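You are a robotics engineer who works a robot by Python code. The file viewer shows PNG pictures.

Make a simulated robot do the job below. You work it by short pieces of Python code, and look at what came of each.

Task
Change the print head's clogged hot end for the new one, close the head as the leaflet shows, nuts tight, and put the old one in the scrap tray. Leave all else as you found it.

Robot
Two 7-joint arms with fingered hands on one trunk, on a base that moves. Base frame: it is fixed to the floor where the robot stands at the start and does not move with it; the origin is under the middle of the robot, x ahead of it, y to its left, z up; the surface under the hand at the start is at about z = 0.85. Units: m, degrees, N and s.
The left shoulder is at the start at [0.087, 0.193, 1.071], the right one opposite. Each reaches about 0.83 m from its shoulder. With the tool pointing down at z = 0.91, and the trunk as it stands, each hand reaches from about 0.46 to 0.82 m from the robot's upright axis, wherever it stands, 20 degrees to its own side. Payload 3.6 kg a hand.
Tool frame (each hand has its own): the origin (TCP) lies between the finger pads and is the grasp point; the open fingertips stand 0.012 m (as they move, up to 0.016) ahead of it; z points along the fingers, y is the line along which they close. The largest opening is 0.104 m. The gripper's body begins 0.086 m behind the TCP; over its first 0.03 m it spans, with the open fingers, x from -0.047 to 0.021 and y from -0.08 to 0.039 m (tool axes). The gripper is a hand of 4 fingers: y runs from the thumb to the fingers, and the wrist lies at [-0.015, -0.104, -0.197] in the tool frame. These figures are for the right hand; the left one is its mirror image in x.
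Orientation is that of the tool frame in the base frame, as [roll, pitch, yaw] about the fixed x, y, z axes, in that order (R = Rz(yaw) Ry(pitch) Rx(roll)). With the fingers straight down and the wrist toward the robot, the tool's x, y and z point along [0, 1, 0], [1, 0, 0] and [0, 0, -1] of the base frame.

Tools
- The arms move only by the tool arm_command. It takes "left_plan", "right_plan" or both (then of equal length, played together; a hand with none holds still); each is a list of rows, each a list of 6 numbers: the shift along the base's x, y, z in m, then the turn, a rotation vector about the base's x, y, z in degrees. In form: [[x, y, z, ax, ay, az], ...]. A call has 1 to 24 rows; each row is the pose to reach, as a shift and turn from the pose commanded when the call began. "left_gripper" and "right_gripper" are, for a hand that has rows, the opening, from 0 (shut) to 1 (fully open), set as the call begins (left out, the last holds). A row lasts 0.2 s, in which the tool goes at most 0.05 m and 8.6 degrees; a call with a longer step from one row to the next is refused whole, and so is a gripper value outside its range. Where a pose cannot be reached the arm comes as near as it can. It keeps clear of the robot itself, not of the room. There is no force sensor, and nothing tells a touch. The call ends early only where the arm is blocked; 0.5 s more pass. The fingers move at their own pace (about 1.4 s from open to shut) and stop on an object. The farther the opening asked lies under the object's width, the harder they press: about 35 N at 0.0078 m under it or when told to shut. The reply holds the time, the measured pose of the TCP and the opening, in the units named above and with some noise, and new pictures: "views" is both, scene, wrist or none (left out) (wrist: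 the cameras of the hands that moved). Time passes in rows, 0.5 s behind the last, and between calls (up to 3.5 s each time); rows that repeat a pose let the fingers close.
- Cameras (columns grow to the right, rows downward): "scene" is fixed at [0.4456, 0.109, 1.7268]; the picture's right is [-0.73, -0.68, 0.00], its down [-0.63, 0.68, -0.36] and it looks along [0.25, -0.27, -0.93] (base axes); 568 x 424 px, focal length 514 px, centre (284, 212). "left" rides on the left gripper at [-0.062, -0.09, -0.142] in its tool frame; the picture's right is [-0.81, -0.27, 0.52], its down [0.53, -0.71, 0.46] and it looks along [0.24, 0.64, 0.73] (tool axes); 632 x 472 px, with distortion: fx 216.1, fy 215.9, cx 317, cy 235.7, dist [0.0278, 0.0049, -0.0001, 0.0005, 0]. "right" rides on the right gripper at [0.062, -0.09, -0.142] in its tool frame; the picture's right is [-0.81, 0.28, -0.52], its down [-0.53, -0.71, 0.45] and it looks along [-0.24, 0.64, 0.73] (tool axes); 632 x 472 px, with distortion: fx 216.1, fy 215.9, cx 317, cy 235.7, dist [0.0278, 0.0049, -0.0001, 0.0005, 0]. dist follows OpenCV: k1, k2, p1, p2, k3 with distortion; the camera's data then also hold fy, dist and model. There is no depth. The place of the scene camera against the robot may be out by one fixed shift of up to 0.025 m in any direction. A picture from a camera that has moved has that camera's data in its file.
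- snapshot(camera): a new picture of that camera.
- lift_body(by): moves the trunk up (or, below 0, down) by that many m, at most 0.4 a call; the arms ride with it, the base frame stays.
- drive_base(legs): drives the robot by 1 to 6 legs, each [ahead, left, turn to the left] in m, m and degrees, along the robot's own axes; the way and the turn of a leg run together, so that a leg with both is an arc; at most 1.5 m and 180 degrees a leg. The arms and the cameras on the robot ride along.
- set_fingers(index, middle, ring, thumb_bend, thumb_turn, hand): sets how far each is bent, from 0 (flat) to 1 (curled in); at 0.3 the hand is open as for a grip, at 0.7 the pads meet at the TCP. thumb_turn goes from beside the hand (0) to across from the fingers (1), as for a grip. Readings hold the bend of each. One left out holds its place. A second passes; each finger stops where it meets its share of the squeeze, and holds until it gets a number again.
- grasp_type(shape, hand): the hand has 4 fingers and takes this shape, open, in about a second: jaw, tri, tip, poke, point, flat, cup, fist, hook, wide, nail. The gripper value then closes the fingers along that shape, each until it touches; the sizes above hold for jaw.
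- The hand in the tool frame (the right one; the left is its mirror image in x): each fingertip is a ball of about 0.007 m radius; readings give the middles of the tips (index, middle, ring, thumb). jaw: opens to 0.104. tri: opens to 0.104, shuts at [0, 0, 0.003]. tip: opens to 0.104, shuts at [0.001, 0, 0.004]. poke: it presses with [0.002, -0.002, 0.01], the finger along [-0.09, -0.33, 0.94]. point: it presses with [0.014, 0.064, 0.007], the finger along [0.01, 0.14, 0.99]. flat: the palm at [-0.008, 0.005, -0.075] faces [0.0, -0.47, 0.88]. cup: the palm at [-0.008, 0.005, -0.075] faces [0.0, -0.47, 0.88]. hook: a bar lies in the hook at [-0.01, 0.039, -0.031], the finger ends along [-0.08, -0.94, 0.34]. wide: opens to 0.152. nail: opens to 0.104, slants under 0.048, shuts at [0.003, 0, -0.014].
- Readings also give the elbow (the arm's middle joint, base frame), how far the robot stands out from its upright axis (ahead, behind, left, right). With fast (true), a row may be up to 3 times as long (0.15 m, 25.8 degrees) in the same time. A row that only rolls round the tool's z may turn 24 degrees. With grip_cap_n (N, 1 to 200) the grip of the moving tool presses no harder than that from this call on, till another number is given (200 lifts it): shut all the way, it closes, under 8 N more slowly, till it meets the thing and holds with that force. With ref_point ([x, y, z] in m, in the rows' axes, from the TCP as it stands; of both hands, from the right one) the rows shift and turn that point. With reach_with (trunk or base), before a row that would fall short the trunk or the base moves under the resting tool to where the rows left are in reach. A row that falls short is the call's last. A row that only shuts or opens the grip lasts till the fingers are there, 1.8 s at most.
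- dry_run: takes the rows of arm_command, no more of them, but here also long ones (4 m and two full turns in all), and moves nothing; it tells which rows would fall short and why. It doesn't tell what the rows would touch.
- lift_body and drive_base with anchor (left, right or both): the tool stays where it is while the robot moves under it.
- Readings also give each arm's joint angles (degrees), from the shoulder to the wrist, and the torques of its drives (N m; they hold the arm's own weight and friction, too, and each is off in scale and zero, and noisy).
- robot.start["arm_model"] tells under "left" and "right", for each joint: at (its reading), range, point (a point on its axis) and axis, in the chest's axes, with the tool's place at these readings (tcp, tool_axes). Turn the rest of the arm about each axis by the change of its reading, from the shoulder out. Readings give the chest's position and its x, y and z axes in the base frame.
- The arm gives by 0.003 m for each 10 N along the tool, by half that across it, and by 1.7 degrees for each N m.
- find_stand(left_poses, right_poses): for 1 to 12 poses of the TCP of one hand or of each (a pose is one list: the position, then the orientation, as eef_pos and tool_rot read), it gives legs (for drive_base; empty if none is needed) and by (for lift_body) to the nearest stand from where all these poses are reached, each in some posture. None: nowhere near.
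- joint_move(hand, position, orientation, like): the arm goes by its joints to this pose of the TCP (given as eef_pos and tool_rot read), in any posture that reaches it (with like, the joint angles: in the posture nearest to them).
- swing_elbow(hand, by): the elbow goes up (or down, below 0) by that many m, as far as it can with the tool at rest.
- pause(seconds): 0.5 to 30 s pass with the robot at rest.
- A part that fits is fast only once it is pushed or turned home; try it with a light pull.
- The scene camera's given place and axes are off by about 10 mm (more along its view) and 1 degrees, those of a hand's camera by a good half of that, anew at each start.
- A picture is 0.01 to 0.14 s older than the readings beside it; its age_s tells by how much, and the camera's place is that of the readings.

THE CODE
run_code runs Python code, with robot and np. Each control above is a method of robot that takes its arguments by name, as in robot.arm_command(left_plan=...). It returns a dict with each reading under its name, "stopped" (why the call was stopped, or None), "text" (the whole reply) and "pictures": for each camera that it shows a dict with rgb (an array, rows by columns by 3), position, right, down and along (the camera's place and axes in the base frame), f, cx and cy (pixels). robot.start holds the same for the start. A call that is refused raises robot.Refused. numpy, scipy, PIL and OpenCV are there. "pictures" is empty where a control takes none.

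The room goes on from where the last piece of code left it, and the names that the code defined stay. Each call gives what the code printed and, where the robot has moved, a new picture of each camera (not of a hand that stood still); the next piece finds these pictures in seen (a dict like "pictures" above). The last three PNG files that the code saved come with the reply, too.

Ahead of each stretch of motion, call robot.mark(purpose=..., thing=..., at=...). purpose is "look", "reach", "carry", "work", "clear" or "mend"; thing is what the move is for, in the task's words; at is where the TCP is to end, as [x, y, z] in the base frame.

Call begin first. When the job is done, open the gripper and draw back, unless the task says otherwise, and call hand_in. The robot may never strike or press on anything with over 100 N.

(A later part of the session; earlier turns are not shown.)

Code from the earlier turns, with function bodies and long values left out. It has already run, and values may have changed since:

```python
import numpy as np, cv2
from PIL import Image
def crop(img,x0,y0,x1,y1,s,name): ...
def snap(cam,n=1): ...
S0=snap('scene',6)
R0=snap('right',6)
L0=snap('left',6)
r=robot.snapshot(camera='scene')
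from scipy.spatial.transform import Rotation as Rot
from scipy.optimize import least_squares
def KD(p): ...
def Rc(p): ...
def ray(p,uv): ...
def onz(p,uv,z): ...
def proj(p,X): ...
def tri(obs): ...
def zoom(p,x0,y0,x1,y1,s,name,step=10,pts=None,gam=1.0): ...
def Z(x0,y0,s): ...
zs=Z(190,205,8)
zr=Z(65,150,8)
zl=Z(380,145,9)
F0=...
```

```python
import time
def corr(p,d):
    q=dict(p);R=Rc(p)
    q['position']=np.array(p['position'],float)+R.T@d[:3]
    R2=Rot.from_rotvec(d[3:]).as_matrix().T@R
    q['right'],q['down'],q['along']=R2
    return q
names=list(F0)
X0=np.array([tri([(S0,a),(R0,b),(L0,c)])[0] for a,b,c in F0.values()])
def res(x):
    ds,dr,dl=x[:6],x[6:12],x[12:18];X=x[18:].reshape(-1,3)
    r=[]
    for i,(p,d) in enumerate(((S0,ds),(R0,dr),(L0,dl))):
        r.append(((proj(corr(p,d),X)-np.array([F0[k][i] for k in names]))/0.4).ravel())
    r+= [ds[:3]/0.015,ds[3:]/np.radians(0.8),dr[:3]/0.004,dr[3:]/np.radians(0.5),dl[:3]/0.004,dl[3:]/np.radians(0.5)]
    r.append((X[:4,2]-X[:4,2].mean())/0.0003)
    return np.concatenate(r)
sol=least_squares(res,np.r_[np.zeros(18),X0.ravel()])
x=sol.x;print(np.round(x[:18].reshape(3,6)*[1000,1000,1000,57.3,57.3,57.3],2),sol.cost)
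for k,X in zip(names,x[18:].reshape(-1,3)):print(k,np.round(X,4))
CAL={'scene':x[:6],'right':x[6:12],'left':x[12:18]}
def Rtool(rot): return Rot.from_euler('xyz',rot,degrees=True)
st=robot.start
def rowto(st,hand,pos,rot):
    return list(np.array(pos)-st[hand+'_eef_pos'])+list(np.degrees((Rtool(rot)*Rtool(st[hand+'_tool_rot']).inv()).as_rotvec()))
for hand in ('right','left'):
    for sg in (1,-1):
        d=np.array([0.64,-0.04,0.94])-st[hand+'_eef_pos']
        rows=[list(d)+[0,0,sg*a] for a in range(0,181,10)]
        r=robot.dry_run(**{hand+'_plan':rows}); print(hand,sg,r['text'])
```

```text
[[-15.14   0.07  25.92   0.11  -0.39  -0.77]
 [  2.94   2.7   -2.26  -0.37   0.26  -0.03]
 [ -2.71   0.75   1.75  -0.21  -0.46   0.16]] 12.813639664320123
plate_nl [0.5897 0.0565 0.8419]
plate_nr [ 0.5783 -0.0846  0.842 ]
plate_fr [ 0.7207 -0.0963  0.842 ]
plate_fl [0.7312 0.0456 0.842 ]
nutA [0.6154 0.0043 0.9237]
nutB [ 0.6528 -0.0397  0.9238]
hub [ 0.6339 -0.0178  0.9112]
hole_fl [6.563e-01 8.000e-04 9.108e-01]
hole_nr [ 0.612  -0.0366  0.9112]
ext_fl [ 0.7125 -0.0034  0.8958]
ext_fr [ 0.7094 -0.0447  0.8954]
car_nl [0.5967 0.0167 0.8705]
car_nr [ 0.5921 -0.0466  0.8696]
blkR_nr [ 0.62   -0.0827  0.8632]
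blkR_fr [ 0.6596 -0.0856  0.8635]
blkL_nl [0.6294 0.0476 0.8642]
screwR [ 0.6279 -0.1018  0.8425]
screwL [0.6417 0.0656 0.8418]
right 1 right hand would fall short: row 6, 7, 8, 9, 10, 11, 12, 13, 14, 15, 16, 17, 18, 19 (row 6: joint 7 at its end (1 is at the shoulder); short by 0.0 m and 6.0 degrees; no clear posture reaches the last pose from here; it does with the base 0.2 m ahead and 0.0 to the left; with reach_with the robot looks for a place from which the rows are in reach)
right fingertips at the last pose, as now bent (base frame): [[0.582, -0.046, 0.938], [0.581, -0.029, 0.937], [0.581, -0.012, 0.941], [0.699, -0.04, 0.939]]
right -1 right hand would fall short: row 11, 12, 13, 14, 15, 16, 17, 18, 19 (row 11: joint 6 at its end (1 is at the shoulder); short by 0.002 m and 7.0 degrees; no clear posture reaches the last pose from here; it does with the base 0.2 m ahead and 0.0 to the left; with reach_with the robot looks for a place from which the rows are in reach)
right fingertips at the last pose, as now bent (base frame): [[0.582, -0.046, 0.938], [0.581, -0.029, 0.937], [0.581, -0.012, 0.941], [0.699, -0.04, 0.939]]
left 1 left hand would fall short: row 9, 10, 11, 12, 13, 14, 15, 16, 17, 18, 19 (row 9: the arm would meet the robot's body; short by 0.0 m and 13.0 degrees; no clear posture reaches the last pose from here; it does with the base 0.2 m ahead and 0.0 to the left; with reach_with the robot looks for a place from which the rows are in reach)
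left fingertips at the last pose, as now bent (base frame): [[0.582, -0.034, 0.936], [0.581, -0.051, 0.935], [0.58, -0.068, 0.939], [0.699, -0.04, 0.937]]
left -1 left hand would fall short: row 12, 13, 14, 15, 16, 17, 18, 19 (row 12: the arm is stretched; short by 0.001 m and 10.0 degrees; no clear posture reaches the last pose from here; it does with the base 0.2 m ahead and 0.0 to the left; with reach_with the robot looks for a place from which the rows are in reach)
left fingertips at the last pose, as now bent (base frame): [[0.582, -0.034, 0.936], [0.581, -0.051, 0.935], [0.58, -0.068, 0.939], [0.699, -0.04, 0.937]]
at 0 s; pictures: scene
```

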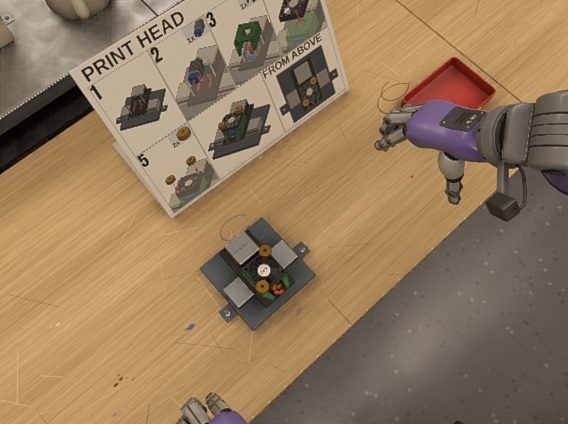

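```python
AM=robot.start['arm_model']
def fk(hand,q,st,allpts=False):
    m=AM[hand];R=np.eye(3);t=np.zeros(3);pts=[]
    for i in range(7):
        a=np.array(m['axis'][i]);a=a/np.linalg.norm(a);p=np.array(m['point'][i])
        pts.append(R@p+t)
        Ri=Rot.from_rotvec(a*np.radians(q[i]-m['at'][i])).as_matrix()
        t=t+R@(p-Ri@p);R=R@Ri
    C=np.array(st['chest axes']).T;c=np.array(st['chest position'])
    P=C@(R@np.array(m['tcp'])+t)+c;T=C@R@np.array(m['tool_axes']).T
    if allpts: return P,T,np.array([C@p+c for p in pts])
    return P,T
for h in ('left','right'):
    P_,T_,pts=fk(h,st[h+'_joint angles'],st,True);print(h,P_,st[h+'_eef_pos'],np.round(T_,3),np.round(pts,3))
def ik(hand,pos,Rm,q0,st,w=0.0005):
    rg=np.array(AM[hand]['range']);q0=np.clip(np.array(q0,float),rg[:,0]+.01,rg[:,1]-.01)
    def f(q):
        P,T=fk(hand,q,st)
        return np.r_[(P-pos)*1000,np.degrees(Rot.from_matrix(T@Rm.T).as_rotvec())*3,w*(q-q0)*10]
    s=least_squares(f,q0,bounds=(rg[:,0],rg[:,1]))
    return s.x,np.linalg.norm(s.fun[:6])
for hand,q0 in (('right',st['right_joint angles']),('right',[123,47,-45,104,68,-109,43]),('left',st['left_joint angles'])):
    print(hand,q0)
    q90,e=ik(hand,np.array([0.63,-0.02,0.93]),Rtool([180,0,90]).as_matrix(),q0,st)
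    for sg in (1,-1):
        q=q90
        for a in range(0,150,20):
            q,e=ik(hand,np.array([0.63,-0.02,0.93]),Rtool([180,0,90+sg*a]).as_matrix(),q,st)
            print(90+sg*a,np.round(q),round(e,1),np.round(fk(hand,q,st,True)[2][3],2))
zoom(R0,280,270,440,400,7,'a.png',gam=0.8)
zoom(R0,470,360,600,472,7,'b.png',gam=0.8)
zoom(S0,360,40,568,230,5,'c.png',gam=0.8)
```

```text
left [0.47052031 0.16227559 1.10494484] [0.4721, 0.1623, 1.1055] [[-0.001  1.    -0.001]
 [ 1.     0.001 -0.001]
 [-0.    -0.001 -1.   ]] [[0.085 0.124 1.071]
 [0.085 0.192 1.071]
 [0.151 0.258 1.08 ]
 [0.318 0.396 1.119]
 [0.35  0.334 1.186]
 [0.366 0.177 1.302]
 [0.399 0.177 1.258]]
right [ 0.54092614 -0.22485795  1.0904253 ] [0.5426, -0.2247, 1.0888] [[ 0.     1.     0.001]
 [ 1.    -0.     0.   ]
 [ 0.     0.001 -1.   ]] [[ 0.085 -0.125  1.071]
 [ 0.085 -0.193  1.071]
 [ 0.149 -0.262  1.07 ]
 [ 0.313 -0.408  1.087]
 [ 0.368 -0.366  1.154]
 [ 0.436 -0.24   1.288]
 [ 0.469 -0.24   1.244]]
right [123.0, 47.2, -44.8, 104.2, -111.8, 109.4, -136.9]
90 [ 113.   18.  -63.   88. -136.   94. -123.] 0.0 [ 0.39 -0.27  1.02]
110 [ 111.   22.  -61.   88. -127.   84. -144.] 0.0 [ 0.38 -0.29  1.02]
130 [ 110.   23.  -57.   83. -115.   79. -168.] 0.0 [ 0.38 -0.29  1.01]
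150 [ 135.   30.  -97.   88.  -90.   50. -172.] 34.5 [ 0.36 -0.33  1.12]
170 [ 151.   29. -121.   97.  -90.   28. -172.] 80.9 [ 0.35 -0.32  1.19]
190 [ 144.    7. -147.   40. -164.  -76.  -97.] 35.4 [ 0.39 -0.21  1.15]
210 [ 130.   -3. -147.    6. -164. -102. -107.] 42.3 [ 0.4  -0.16  1.08]
230 [ 130.   -3. -147.    6. -164. -107. -121.] 63.2 [ 0.4  -0.16  1.08]
90 [ 113.   18.  -63.   88. -136.   94. -123.] 0.0 [ 0.39 -0.27  1.02]
70 [ 114.   13.  -65.   84. -142.  105. -106.] 0.0 [ 0.39 -0.24  1.03]
50 [ 115.    6.  -65.   75. -146.  115.  -92.] 0.0 [ 0.4  -0.2   1.03]
30 [ 126.    1.  -80.   61. -128.  115.  -71.] 0.0 [ 0.4  -0.17  1.08]
10 [ 131.   -8.  -92.   41. -114.  115.  -59.] 0.0 [ 0.39 -0.12  1.11]
-10 [ 132.  -22. -106.   11. -100.  115.  -56.] 9.1 [ 0.36 -0.05  1.1 ]
-30 [ 135.  -22. -138.   11.  -60.  115.  -38.] 27.7 [ 0.37 -0.06  1.1 ]
-50 [ 137.  -19. -147.   13.  -40.  115.  -18.] 41.7 [ 0.37 -0.08  1.11]
right [123, 47, -45, 104, 68, -109, 43]
90 [113.  18. -63.  88.  44. -94.  57.] 0.0 [ 0.39 -0.27  1.02]
110 [111.  22. -61.  88.  53. -84.  36.] 0.0 [ 0.38 -0.29  1.02]
130 [110.  23. -57.  83.  65. -79.  12.] 0.0 [ 0.38 -0.29  1.01]
150 [110.  21. -54.  74.  77. -79. -15.] 0.0 [ 0.38 -0.28  1.02]
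170 [112.  16. -51.  60.  86. -86. -41.] 0.0 [ 0.39 -0.26  1.03]
190 [118.   7. -50.  39.  90. -96. -69.] 0.0 [ 0.4  -0.21  1.06]
210 [ 127.   -4.  -54.   11.   92. -105.  -99.] 10.3 [ 0.39 -0.15  1.1 ]
230 [ 128.   -5.  -66.   11.  100. -110. -116.] 28.7 [ 0.39 -0.14  1.1 ]
90 [113.  18. -63.  88.  44. -94.  57.] 0.0 [ 0.39 -0.27  1.02]
70 [ 114.   13.  -65.   84.   38. -105.   74.] 0.0 [ 0.39 -0.24  1.03]
50 [ 115.    6.  -65.   75.   34. -115.   88.] 0.0 [ 0.4  -0.2   1.03]
30 [ 126.    1.  -80.   61.   52. -115.  109.] 0.0 [ 0.4  -0.17  1.08]
10 [ 131.   -9.  -92.   41.   66. -115.  121.] 0.0 [ 0.39 -0.12  1.11]
-10 [ 132.  -22. -103.   11.   76. -115.  124.] 9.2 [ 0.36 -0.05  1.1 ]
-30 [ 135.  -22. -138.   11.  120. -115.  142.] 27.7 [ 0.37 -0.06  1.1 ]
-50 [ 137.  -19. -147.   13.  140. -115.  162.] 41.7 [ 0.37 -0.08  1.11]
left [131.3, 44.8, -49.4, 116.9, 78.5, -115.2, 62.1]
90 [119.  14. -72.  84.  49. -90.  63.] 0.0 [0.39 0.24 1.05]
110 [ 120.    8.  -74.   78.   45. -101.   80.] 0.0 [0.4  0.21 1.06]
130 [ 121.    1.  -74.   68.   43. -110.   94.] 0.0 [0.4  0.17 1.06]
150 [ 125.   -7.  -77.   51.   46. -115.  107.] 0.0 [0.39 0.12 1.08]
170 [ 130.  -23.  -86.   17.   56. -112.  112.] 0.2 [0.36 0.04 1.1 ]
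190 [ 131.  -23.  -95.   15.   70. -115.  129.] 20.9 [0.36 0.04 1.1 ]
210 [ 134.  -23. -118.   12.  103. -115.  147.] 38.7 [0.36 0.05 1.11]
230 [ 136.  -22. -136.   11.  132. -115.  165.] 51.6 [0.37 0.06 1.11]
90 [119.  14. -72.  84.  49. -90.  63.] 0.0 [0.39 0.24 1.05]
70 [118.  18. -70.  85.  57. -80.  42.] 0.0 [0.39 0.26 1.05]
50 [116.  20. -66.  80.  68. -74.  17.] 0.0 [0.39 0.27 1.04]
30 [115.  18. -62.  71.  80. -74. -11.] 0.0 [0.39 0.26 1.03]
10 [116.  12. -58.  57.  89. -81. -39.] 0.0 [0.39 0.23 1.04]
-10 [121.   3. -56.  34.  94. -93. -68.] 0.0 [0.4  0.18 1.07]
-30 [ 128.   -7.  -67.   11.  105. -100.  -96.] 14.4 [0.39 0.13 1.1 ]
-50 [ 129.   -8.  -74.   11.  109. -106. -113.] 33.5 [0.39 0.12 1.1 ]
at 0 s; pictures: a.png, b.png, c.png
```

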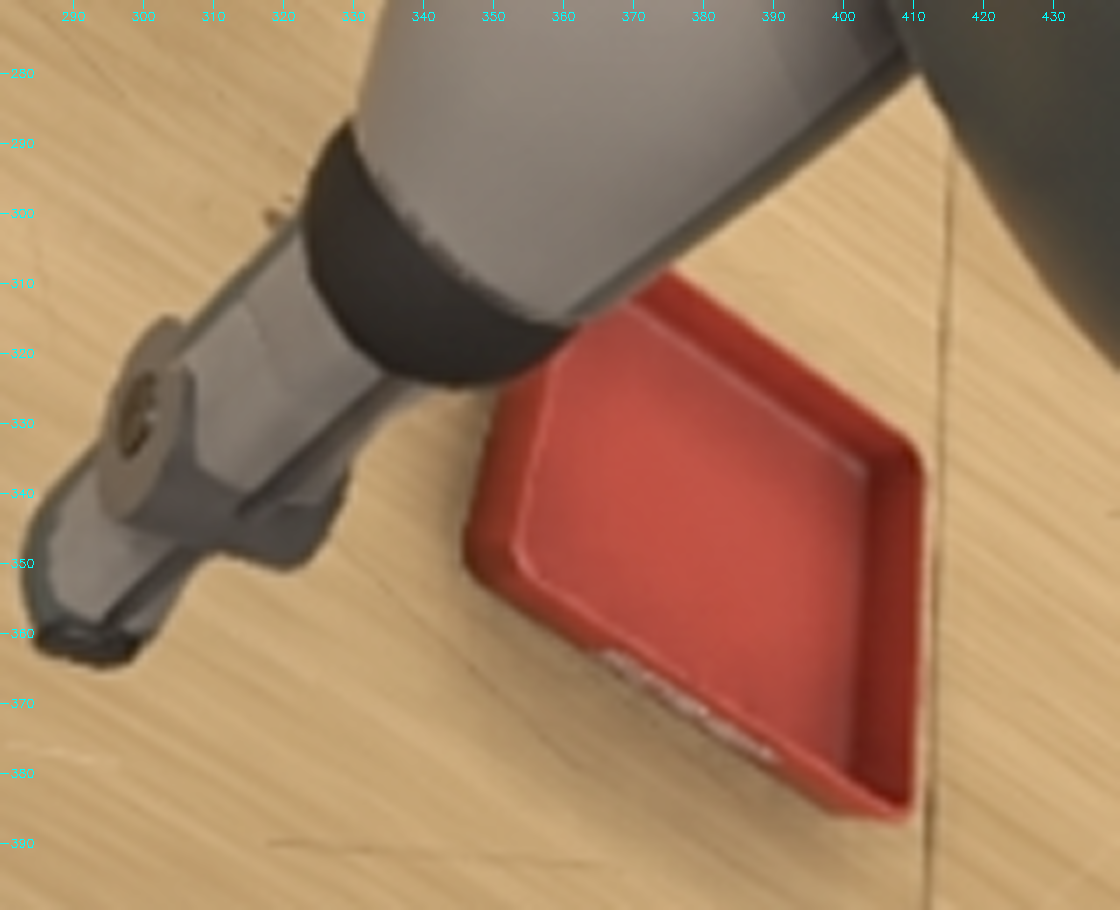

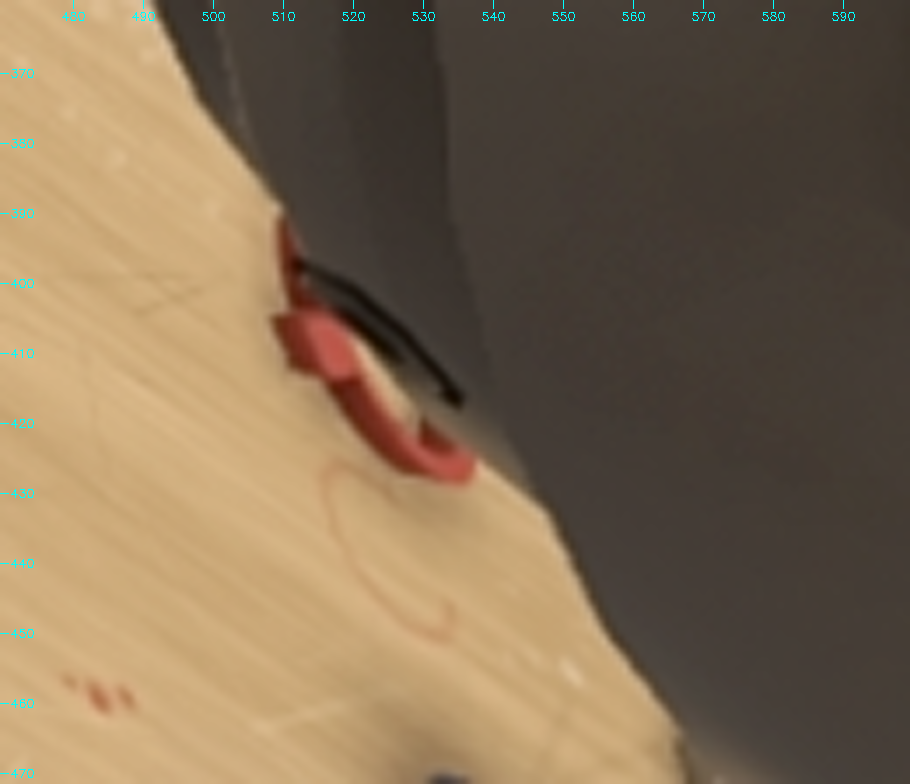

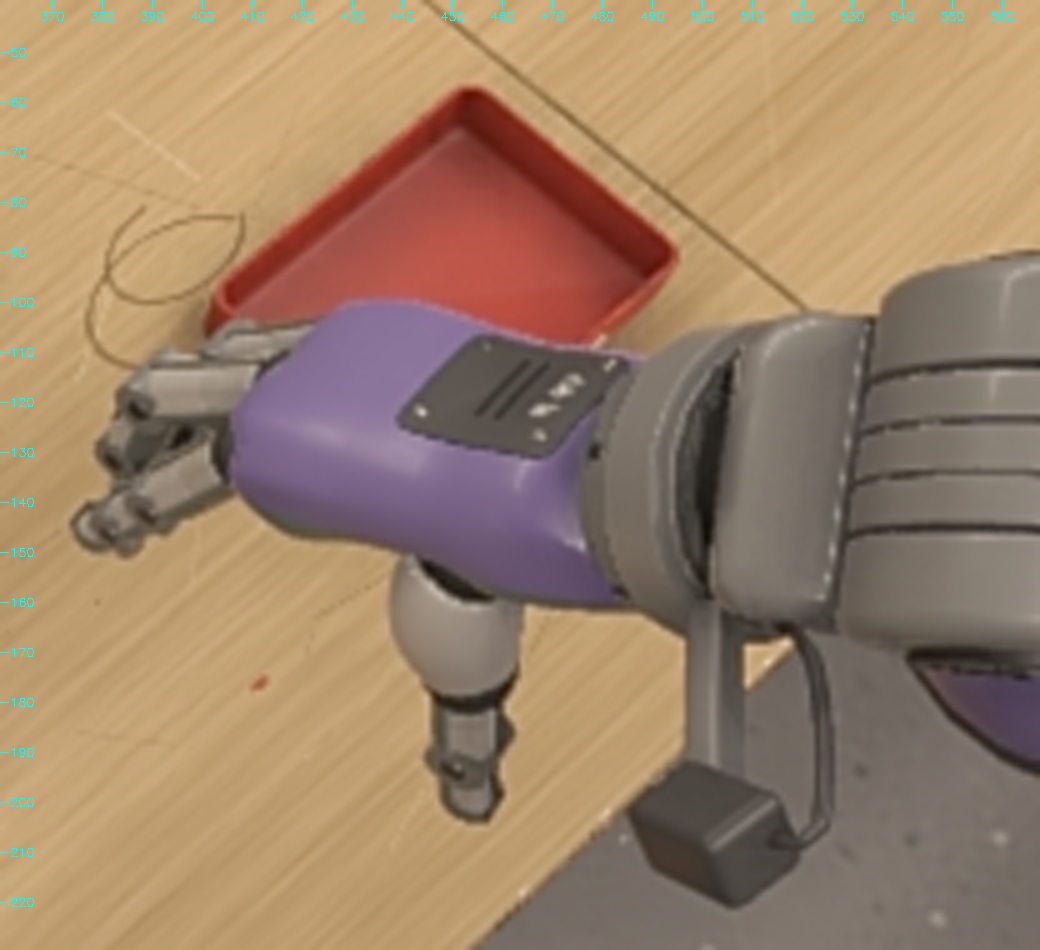

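```python
print(onz(corr(R0,CAL['right']),(319,300),0.86))
for i in range(5):
    r=robot.snapshot(camera='left');p=r['pictures']['left'];print(list(r.keys()) if i==0 else '',p['position'],p['along'],p['age_s'])
for nut in ([0.612,0.003,0.93],[0.648,-0.04,0.93]):
    d=np.array(nut)-st['left_eef_pos']
    rows=[list(d)+[0,0,a-90] for a in [50,20,10,0,-10,-20]]
    r=robot.dry_run(left_plan=rows); print(r['text'])
    rows=[list(d)+[0,0,a-90] for a in [50,10,0,30,60,90,120,130,140,150,160,170]]
    r=robot.dry_run(left_plan=rows); print(r['text'])
print(r.keys())
```

```text
[ 0.63900743 -0.34765801  0.86      ]
['stopped', 'text', 'taken', 'pictures'] [0.3817 0.1013 1.2476] [ 0.644   0.2436 -0.7253] 0.044
 [0.3817 0.1013 1.2476] [ 0.644   0.2436 -0.7253] 0.044
 [0.3817 0.1013 1.2476] [ 0.644   0.2436 -0.7253] 0.044
 [0.3817 0.1013 1.2476] [ 0.644   0.2436 -0.7253] 0.044
 [0.3817 0.1013 1.2476] [ 0.644   0.2436 -0.7253] 0.044
every row is in reach
left fingertips at the last pose, as now bent (base frame): [[0.587, -0.049, 0.926], [0.602, -0.056, 0.925], [0.618, -0.063, 0.929], [0.632, 0.059, 0.927]]
every row is in reach
left fingertips at the last pose, as now bent (base frame): [[0.628, 0.059, 0.926], [0.611, 0.063, 0.925], [0.595, 0.067, 0.929], [0.602, -0.055, 0.927]]
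left hand would fall short: row 5, 6 (row 5: the arm is stretched; short by 0.001 m and 4.0 degrees; no clear posture reaches the last pose from here; it does with the base 0.1 m ahead and 0.0 to the left; it does with the tool turned by [13.0, -27.0, 0.0] degrees about the base axes; with reach_with the robot looks for a place from which the rows are in reach)
left fingertips at the last pose, as now bent (base frame): [[0.623, -0.092, 0.926], [0.638, -0.099, 0.925], [0.654, -0.106, 0.929], [0.668, 0.016, 0.927]]
left hand would fall short: row 11, 12 (row 11: the arm would meet the robot's body; short by 0.0 m and 5.0 degrees; no clear posture reaches the last pose from here; it does with the base 0.1 m ahead and 0.0 to the left; it does with the tool turned by [-5.0, -30.0, 0.0] degrees about the base axes; with reach_with the robot looks for a place from which the rows are in reach)
left fingertips at the last pose, as now bent (base frame): [[0.664, 0.016, 0.926], [0.647, 0.02, 0.925], [0.631, 0.024, 0.929], [0.638, -0.098, 0.927]]
dict_keys(['stopped', 'text', 'left hand would fall short', 'left fingertips at the last pose, as now bent (base frame)', 'pictures'])
at 0 s; pictures: scene
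```

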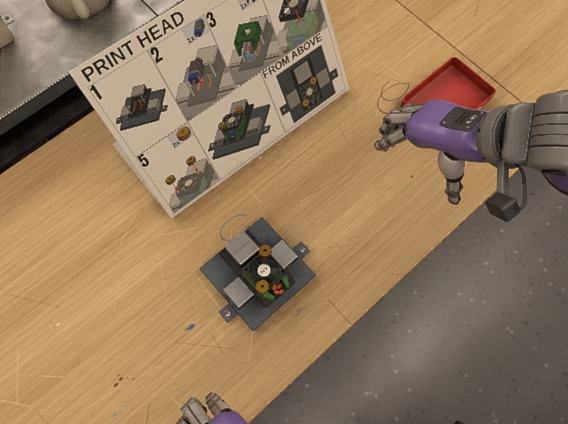

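```python
from scipy.spatial.transform import Slerp
def RY(yaw): return Rtool([180,0,yaw])
CMD={h:[np.array(robot.start[h+'_eef_pos'],float),RY(90)] for h in ('left','right')}
LAST=dict(robot.start); LOG=[]
def report(r,hands):
    global LAST
    LAST=r
    if r.get('stopped'): print('STOPPED',r['stopped'])
    for h in hands:
        e=(np.array(r[h+'_eef_pos'])-CMD[h][0])*1000
        er=np.degrees((Rtool(r[h+'_tool_rot'])*CMD[h][1].inv()).as_rotvec())
        print(h,'t',r['clock'],'pos',r[h+'_eef_pos'],'rot',r[h+'_tool_rot'],'err mm',np.round(e,1),'deg',np.round(er,1),'w',r[h+'_grip_width'])
        print('   tips',np.round(np.array(r[h+'_fingertips'])*1000,1).tolist(),'q',r[h+'_joint angles'],'tq',r[h+'_joint torques'])
def path(p0,R0_,wps,v=0.035,w=7.5,n=None,ease=True,roll=False):
    # wps: list of (pos,Rot); arclength in rows, eased at both ends
    Ps=[np.array(p0,float)]+[np.array(p,float) for p,_ in wps];Rs=[R0_]+[R for _,R in wps]
    L=[max(np.linalg.norm(Ps[i+1]-Ps[i])/v,np.degrees((Rs[i+1]*Rs[i].inv()).magnitude())/w,1e-6) for i in range(len(wps))]
    cum=np.r_[0,np.cumsum(L)];T=cum[-1]
    if n is None: n=max(1,int(np.ceil(T+(1.0 if ease and T>1.5 else 0))))
    sp=np.ones(n)
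    if ease and n>2: sp[0]=sp[-1]=0.5
    s=np.cumsum(sp)/sp.sum()*T
    out=[]
    for si in s:
        i=min(np.searchsorted(cum,si-1e-9)-1,len(wps)-1);i=max(i,0);f=min(1,(si-cum[i])/L[i])
        out.append((Ps[i]+f*(Ps[i+1]-Ps[i]),Rot.from_rotvec(f*(Rs[i+1]*Rs[i].inv()).as_rotvec())*Rs[i]))
    return out
def rows_of(h,poses):
    p0,R0_=CMD[h]
    return [[float(a) for a in list(p-p0)+list(np.degrees((R*R0_.inv()).as_rotvec()))] for p,R in poses]
def play(plans,grips={},dry=False,**kw):
    n=max(len(v) for v in plans.values());a={}
    for h,ps in plans.items():
        ps=list(ps)+[ps[-1]]*(n-len(ps));a[h+'_plan']=rows_of(h,ps)
    if dry:
        r=robot.dry_run(**a);print(r['text'].split('\n')[0]);return r
    for h,g in grips.items():
        if g is not None:a[h+'_gripper']=float(g)
    r=robot.arm_command(**a,**kw)
    for h,ps in plans.items(): CMD[h]=[np.array(ps[-1][0],float),ps[-1][1]]
    LOG.append((dict((h,list(CMD[h])) for h in CMD),{k:v for k,v in r.items() if k!='pictures'}))
    report(r,plans.keys());return r
def go(h,wps,grip=None,v=0.035,w=7.5,n=None,dry=False,ease=True,**kw):
    return play({h:path(*CMD[h],wps,v,w,n,ease)},{h:grip},dry,**kw)
a=robot.snapshot(camera='left')['pictures']['left']['rgb'].astype(int);b=robot.snapshot(camera='left')['pictures']['left']['rgb'].astype(int);print('frame noise',np.std(a-b))
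robot.mark(purpose='reach',thing='near nut',at=[0.612,0.003,0.93])
r=robot.grasp_type(shape='tri',hand='left');report(r,['left'])
r=go('left',[([0.565,0.055,1.035],RY(50))],grip=0.5)
print(r['text'])
L1=snap('left',4);S1=snap('scene',4);R1=snap('right',4)
```

```text
frame noise 1.2242643368201354
left t 0.9 pos [0.4721, 0.1623, 1.1055] rot [180.0, 0.0, 90.0] err mm [0. 0. 0.] deg [0. 0. 0.] w 0.1022
   tips [[-7.9, 58.0, 3.7], [8.9, 58.8, 4.2], [25.3, -8.2, -52.0], [-0.1, -59.3, 1.7]] q [131.3, 44.8, -49.4, 116.9, 78.5, -115.2, 62.1] tq [11.35, -1.13, 4.4, -4.16, -0.57, 0.37, 0.17]
left t 2.8 pos [0.565, 0.0547, 1.0343] rot [-179.9, 0.1, 49.9] err mm [ 0.  -0.3 -0.7] deg [-0.   0.1 -0.1] w 0.0516
   tips [[-7.8, 33.3, 3.9], [9.3, 32.6, 2.4], [24.4, -6.8, -55.3], [0.1, -33.8, 3.9]] q [124.3, 33.3, -59.1, 96.4, 79.5, -86.3, 20.6] tq [14.95, -0.36, 5.84, -2.6, -0.29, 0.79, 0.2]
clock: 2.8
left_eef_pos: [0.565, 0.0547, 1.0343]
left_tool_rot: [-179.9, 0.1, 49.9]
left_grip_width: 0.0516
left_shape: tri
left_bend: [0.5, 0.5, 0.95, 0.5, 1.0]
left_fingertips: [[-0.0078, 0.0333, 0.0039], [0.0093, 0.0326, 0.0024], [0.0244, -0.0068, -0.0553], [0.0001, -0.0338, 0.0039]]
left_joint angles: [124.3, 33.3, -59.1, 96.4, 79.5, -86.3, 20.6]
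left_joint torques: [14.95, -0.36, 5.84, -2.6, -0.29, 0.79, 0.2]
left_elbow: [0.3602, 0.3446, 1.0832]
right_eef_pos: [0.5426, -0.2246, 1.0889]
right_tool_rot: [179.9, 0.0, 90.0]
right_grip_width: 0.1037
right_shape: jaw
right_bend: [0.3, 0.3, 0.3, 0.3, 0.97]
right_fingertips: [[0.0054, 0.0577, 0.0031], [-0.0112, 0.0591, 0.0044], [-0.0284, 0.0587, 0.0], [-0.0003, -0.0589, 0.0021]]
right_joint angles: [123.4, 47.1, -44.9, 104.0, -111.7, 109.5, -137.0]
right_joint torques: [13.4, 0.29, 5.44, -0.06, -0.31, -0.59, -0.17]
right_elbow: [0.3156, -0.4078, 1.0868]
left joints allow a turn about the tool's z of: [90.0, -150.0]
trunk travel left (down, up): [-0.3, 0.236]
robot x, y, heading: [-0.0027, 0.0032, 0.0]
stands out: [0.628, 0.285, 0.419, 0.486]
chest position: [0.0701, 0.0001, 1.0789]
chest axes: [[0.8256, 0.0, -0.5642], [0.0, 1.0, 0.0], [0.5642, 0.0, 0.8256]]
at 3 s; pictures: scene, left
```

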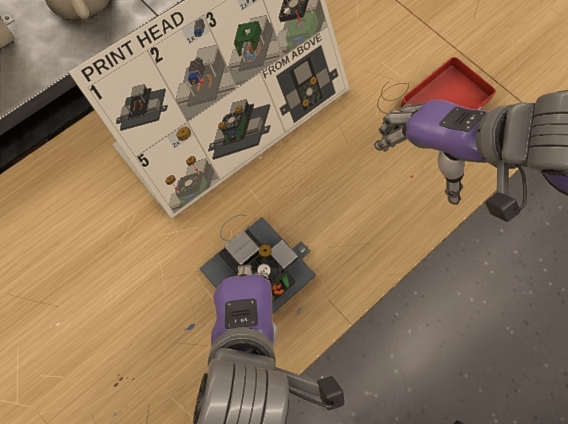

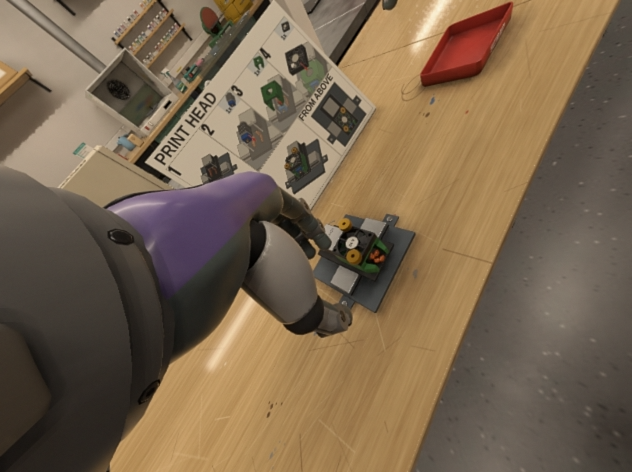

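```python
zoom(L1,370,0,560,130,7,'a.png',gam=0.8)
zoom(L1,300,200,430,345,8,'b.png',gam=0.7)
zoom(R1,0,0,632,472,2,'c.png',step=50)
```

```text
at 3 s; pictures: a.png, b.png, c.png
```

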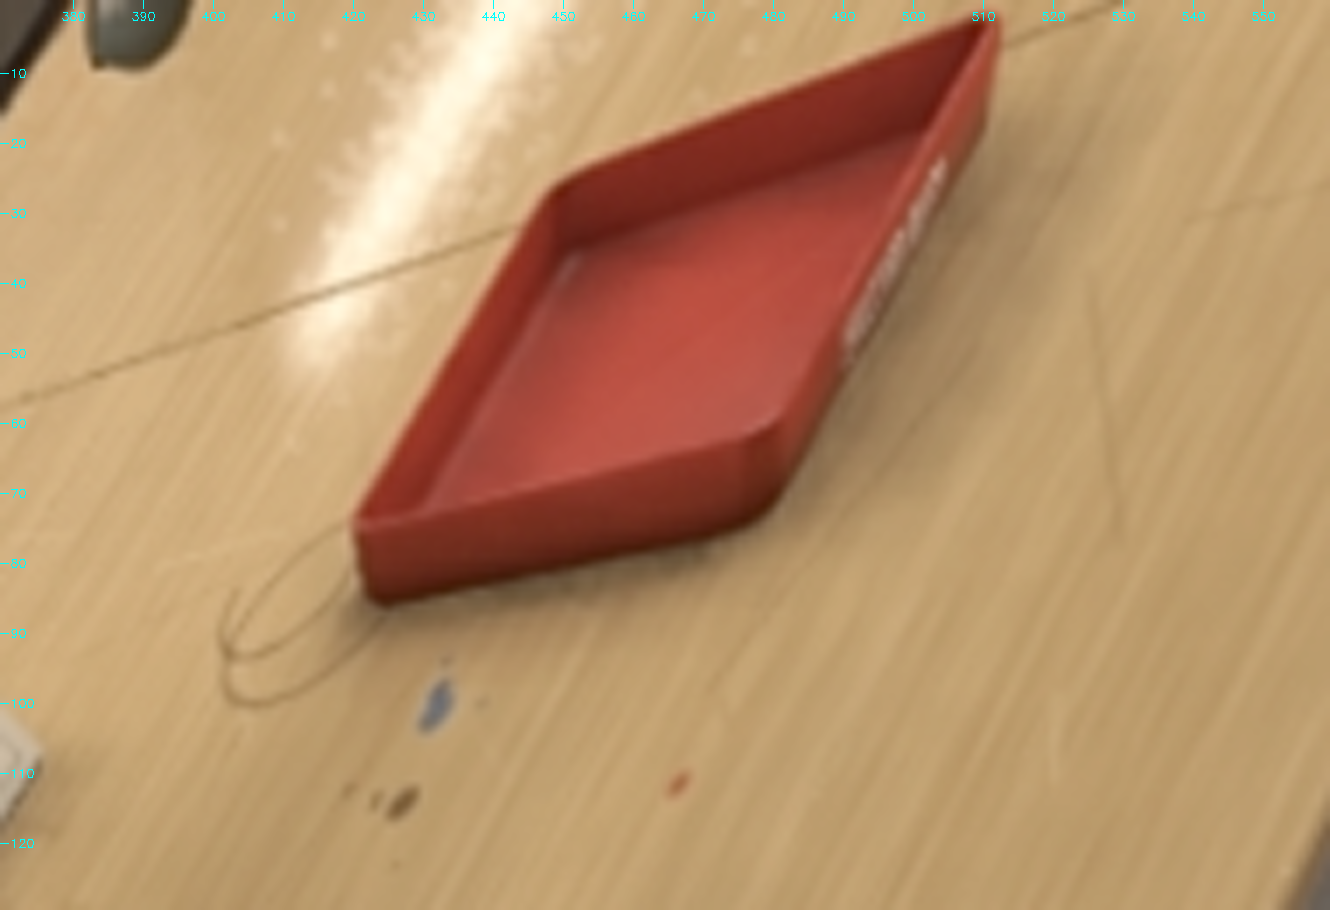

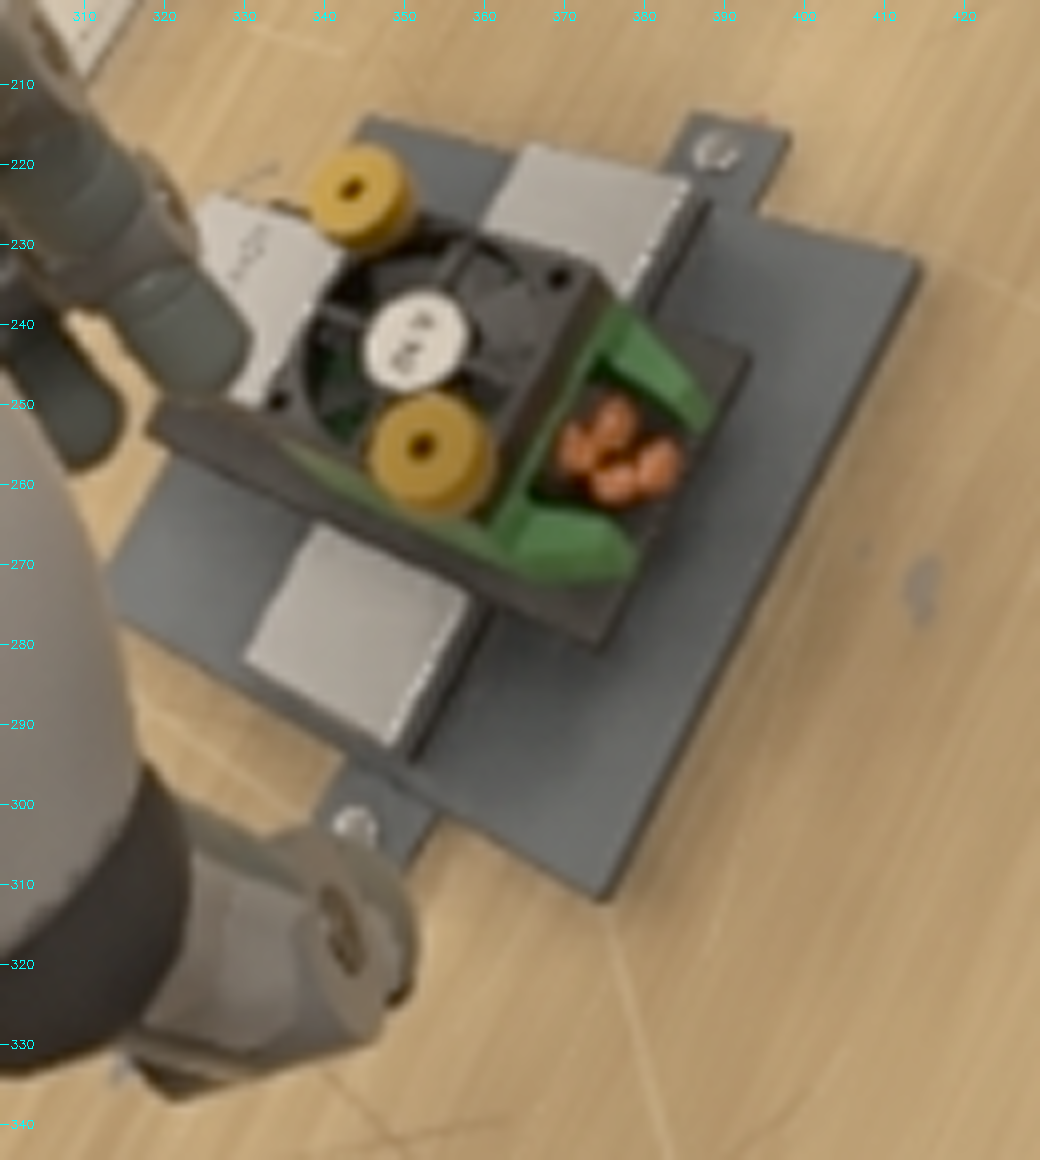

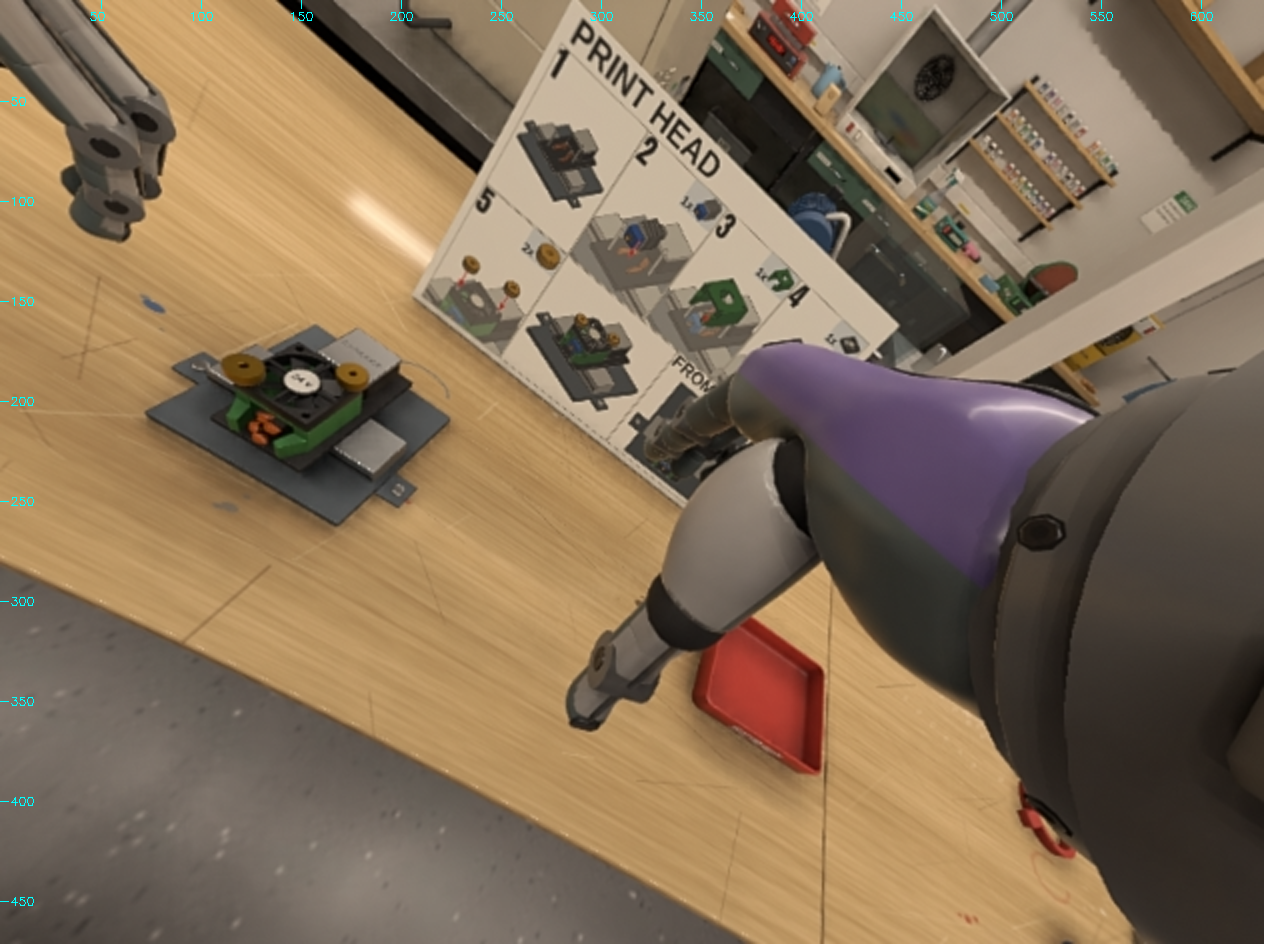

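```python
VIEW={'S0':('scene',S0),'R0':('right',R0),'L0':('left',L0),'L1':('left',L1)}
OBS={}
for k,(a,b,c) in F0.items():
    OBS[('S0',k)]=a;OBS[('R0',k)]=b;OBS[('L0',k)]=c
def addobs(v,z,d):
    for k,xy in d.items(): OBS[(v,k)]=z(*xy)
addobs('L1',Z(300,200,8),dict(plate_nl=(603,902),plate_nr=(921,259),plate_fr=(368,115),nutA=(421,446),nutB=(351,188),hub=(416,341),hole_fl=(279,401),hole_nr=(559,276),car_nl=(598,645),car_nr=(752,352),blkR_nr=(692,184),blkR_fr=(531,144),blkL_nl=(392,744),screwR=(715,151),screwL=(355,824),ext_fr=(212,192)))
# far points on the bench
OBS[('L1','redspot')]=Z(370,0,7)(679,785);OBS[('S0','redspot')]=Z(360,40,5)(261,684)
PTS={}
def BA(show=True,sig=0.35):
    global CAL,PTS,VC
    ks=sorted({k for v,k in OBS if sum(1 for v2,k2 in OBS if k2==k)>=2});vs=[v for v in VIEW if any(v==a for a,b in OBS)]
    X0=np.array([PTS[k] if k in PTS else tri([(corr(VIEW[v][1],CAL[VIEW[v][0]]),OBS[(v,k)]) for v in vs if (v,k) in OBS])[0] for k in ks])
    cams=['scene','right','left'];idx={v:[i for i,k in enumerate(ks) if (v,k) in OBS] for v in vs};uv={v:np.array([OBS[(v,ks[i])] for i in idx[v]]) for v in vs}
    pl=[i for i,k in enumerate(ks) if k.startswith('plate_')]
    def res(x,det=False):
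        D=x[:18].reshape(3,6);V=x[18:18+6*len(vs)].reshape(-1,6);X=x[18+6*len(vs):].reshape(-1,3);r=[];dd={}
        for j,v in enumerate(vs):
            c,p=VIEW[v];e=proj(corr(corr(p,D[cams.index(c)]),V[j]),X[idx[v]])-uv[v];dd[v]=e
            r.append(e.ravel()/sig);r.append(V[j,:3]/0.0003);r.append(V[j,3:]/np.radians(0.06))
        r+=[D[0,:3]/0.015,D[0,3:]/np.radians(0.8),D[1:,:3].ravel()/0.004,D[1:,3:].ravel()/np.radians(0.5)]
        r.append((X[pl,2]-X[pl,2].mean())/0.0003)
        for f in EXTRA: r.append(np.atleast_1d(f(dict(zip(cams,D)),dict(zip(ks,X)))))
        return dd if det else np.concatenate(r)
    s=least_squares(res,np.r_[CAL['scene'],CAL['right'],CAL['left'],np.zeros(6*len(vs)),X0.ravel()],loss='soft_l1',f_scale=2,x_scale=1e-3)
    x=s.x;CAL=dict(zip(cams,x[:18].reshape(3,6)));PTS.update(dict(zip(ks,x[18+6*len(vs):].reshape(-1,3))));VC=dict(zip(vs,x[18:18+6*len(vs)].reshape(-1,6)))
    sd=np.sqrt(np.diag(np.linalg.inv(s.jac.T@s.jac)))
    print(np.round(x[:18].reshape(3,6)*[1000,1000,1000,57.3,57.3,57.3],2),'cost',round(s.cost,1),'n',len(s.fun));print('sd',np.round(sd[:18].reshape(3,6)*[1000,1000,1000,57.3,57.3,57.3],2).tolist())
    dd=res(x,True)
    for v in vs:
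        print(v,'rms',np.round(np.sqrt((dd[v]**2).mean()),2),np.round(VC[v]*[1000,1000,1000,57.3,57.3,57.3],2),[(ks[i],np.round(e,1).tolist()) for i,e in zip(idx[v],dd[v]) if np.linalg.norm(e)>0.9])
    if show:
        for k,d in zip(ks,sd[18+6*len(vs):].reshape(-1,3)):
            if show is True or k in show: print(k,np.round(PTS[k],4),np.round(d*1000,1))
EXTRA=[]
BA()
def C(p,cam): return corr(p,CAL[cam])
```

```text
[[-14.84   2.4   28.16  -0.    -0.35  -0.78]
 [  0.65   2.93  -4.48  -0.34   0.07   0.06]
 [ -3.89   3.32   1.26  -0.14  -0.42   0.18]] cost 20.1 n 190
sd [[5.67, 5.06, 7.38, 0.34, 0.36, 0.35], [2.98, 2.54, 3.01, 0.31, 0.33, 0.3], [2.52, 2.51, 2.71, 0.27, 0.26, 0.28]]
S0 rms 0.16 [-0.01  0.    0.01 -0.   -0.   -0.  ] []
R0 rms 0.18 [ 0.    0.02 -0.02 -0.    0.    0.  ] []
L0 rms 0.16 [ 0.01  0.01 -0.02 -0.01 -0.    0.01] []
L1 rms 0.16 [-0.03  0.01  0.03  0.   -0.   -0.01] []
blkL_nl [0.6256 0.0499 0.8675] [3.6 2.  6.2]
blkR_fr [ 0.6555 -0.0824  0.8662] [4.1 2.4 6.2]
blkR_nr [ 0.6162 -0.0795  0.866 ] [3.5 2.2 6.2]
car_nl [0.5929 0.0191 0.8738] [3.2 1.8 6.1]
car_nr [ 0.5883 -0.0437  0.8725] [3.1 1.9 6. ]
ext_fl [ 0.7079 -0.0009  0.8987] [4.7 2.3 5.9]
ext_fr [ 0.7049 -0.0419  0.8982] [4.7 2.3 5.8]
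hole_fl [0.6523 0.0033 0.9134] [4.  2.  5.6]
hole_nr [ 0.6083 -0.0339  0.9138] [3.4 1.9 5.5]
hub [ 0.63   -0.0152  0.9137] [3.7 1.9 5.6]
nutA [0.6117 0.0067 0.9263] [3.4 1.8 5.4]
nutB [ 0.6489 -0.037   0.9265] [3.9 2.1 5.4]
plate_fl [0.7264 0.0478 0.8455] [5.  2.5 6.5]
plate_fr [ 0.7159 -0.093   0.8454] [5.  2.7 6.5]
plate_nl [0.5859 0.0588 0.8453] [3.1 1.9 6.5]
plate_nr [ 0.5747 -0.0814  0.8454] [3.  2.1 6.4]
redspot [ 0.5735 -0.3434  0.8376] [3.5 5.6 6.5]
screwL [0.6375 0.0674 0.8463] [3.8 2.2 6.6]
screwR [ 0.6242 -0.0984  0.8455] [3.7 2.4 6.4]
at 3 s; pictures: none, as the robot has not moved
```

```python
r=go('left',[([0.612,0.006,0.975],RY(-5))],grip=0.36)
L2=snap('left',4);S2=snap('scene',4);R2=snap('right',4)
zoom(L2,0,0,632,472,2.2,'c.png',step=50)
zoom(L2,270,190,430,350,7,'b.png',gam=0.7)
zoom(R2,65,100,235,275,6,'a.png',gam=0.7)
```

```text
left t 5.2 pos [0.6119, 0.0068, 0.974] rot [179.9, 0.1, -5.0] err mm [-0.1  0.8 -1. ] deg [-0.1  0.1  0. ] w 0.0374
   tips [[-8.8, 26.2, 4.1], [7.8, 25.1, 4.6], [24.4, -6.8, -55.3], [-0.6, -27.5, 2.8]] q [121.2, 12.2, -56.0, 51.6, 97.4, -93.1, -54.0] tq [18.63, -1.3, 4.57, -0.65, 0.61, 0.33, 0.19]
at 5 s; pictures: scene, left, c.png, b.png, a.png
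```

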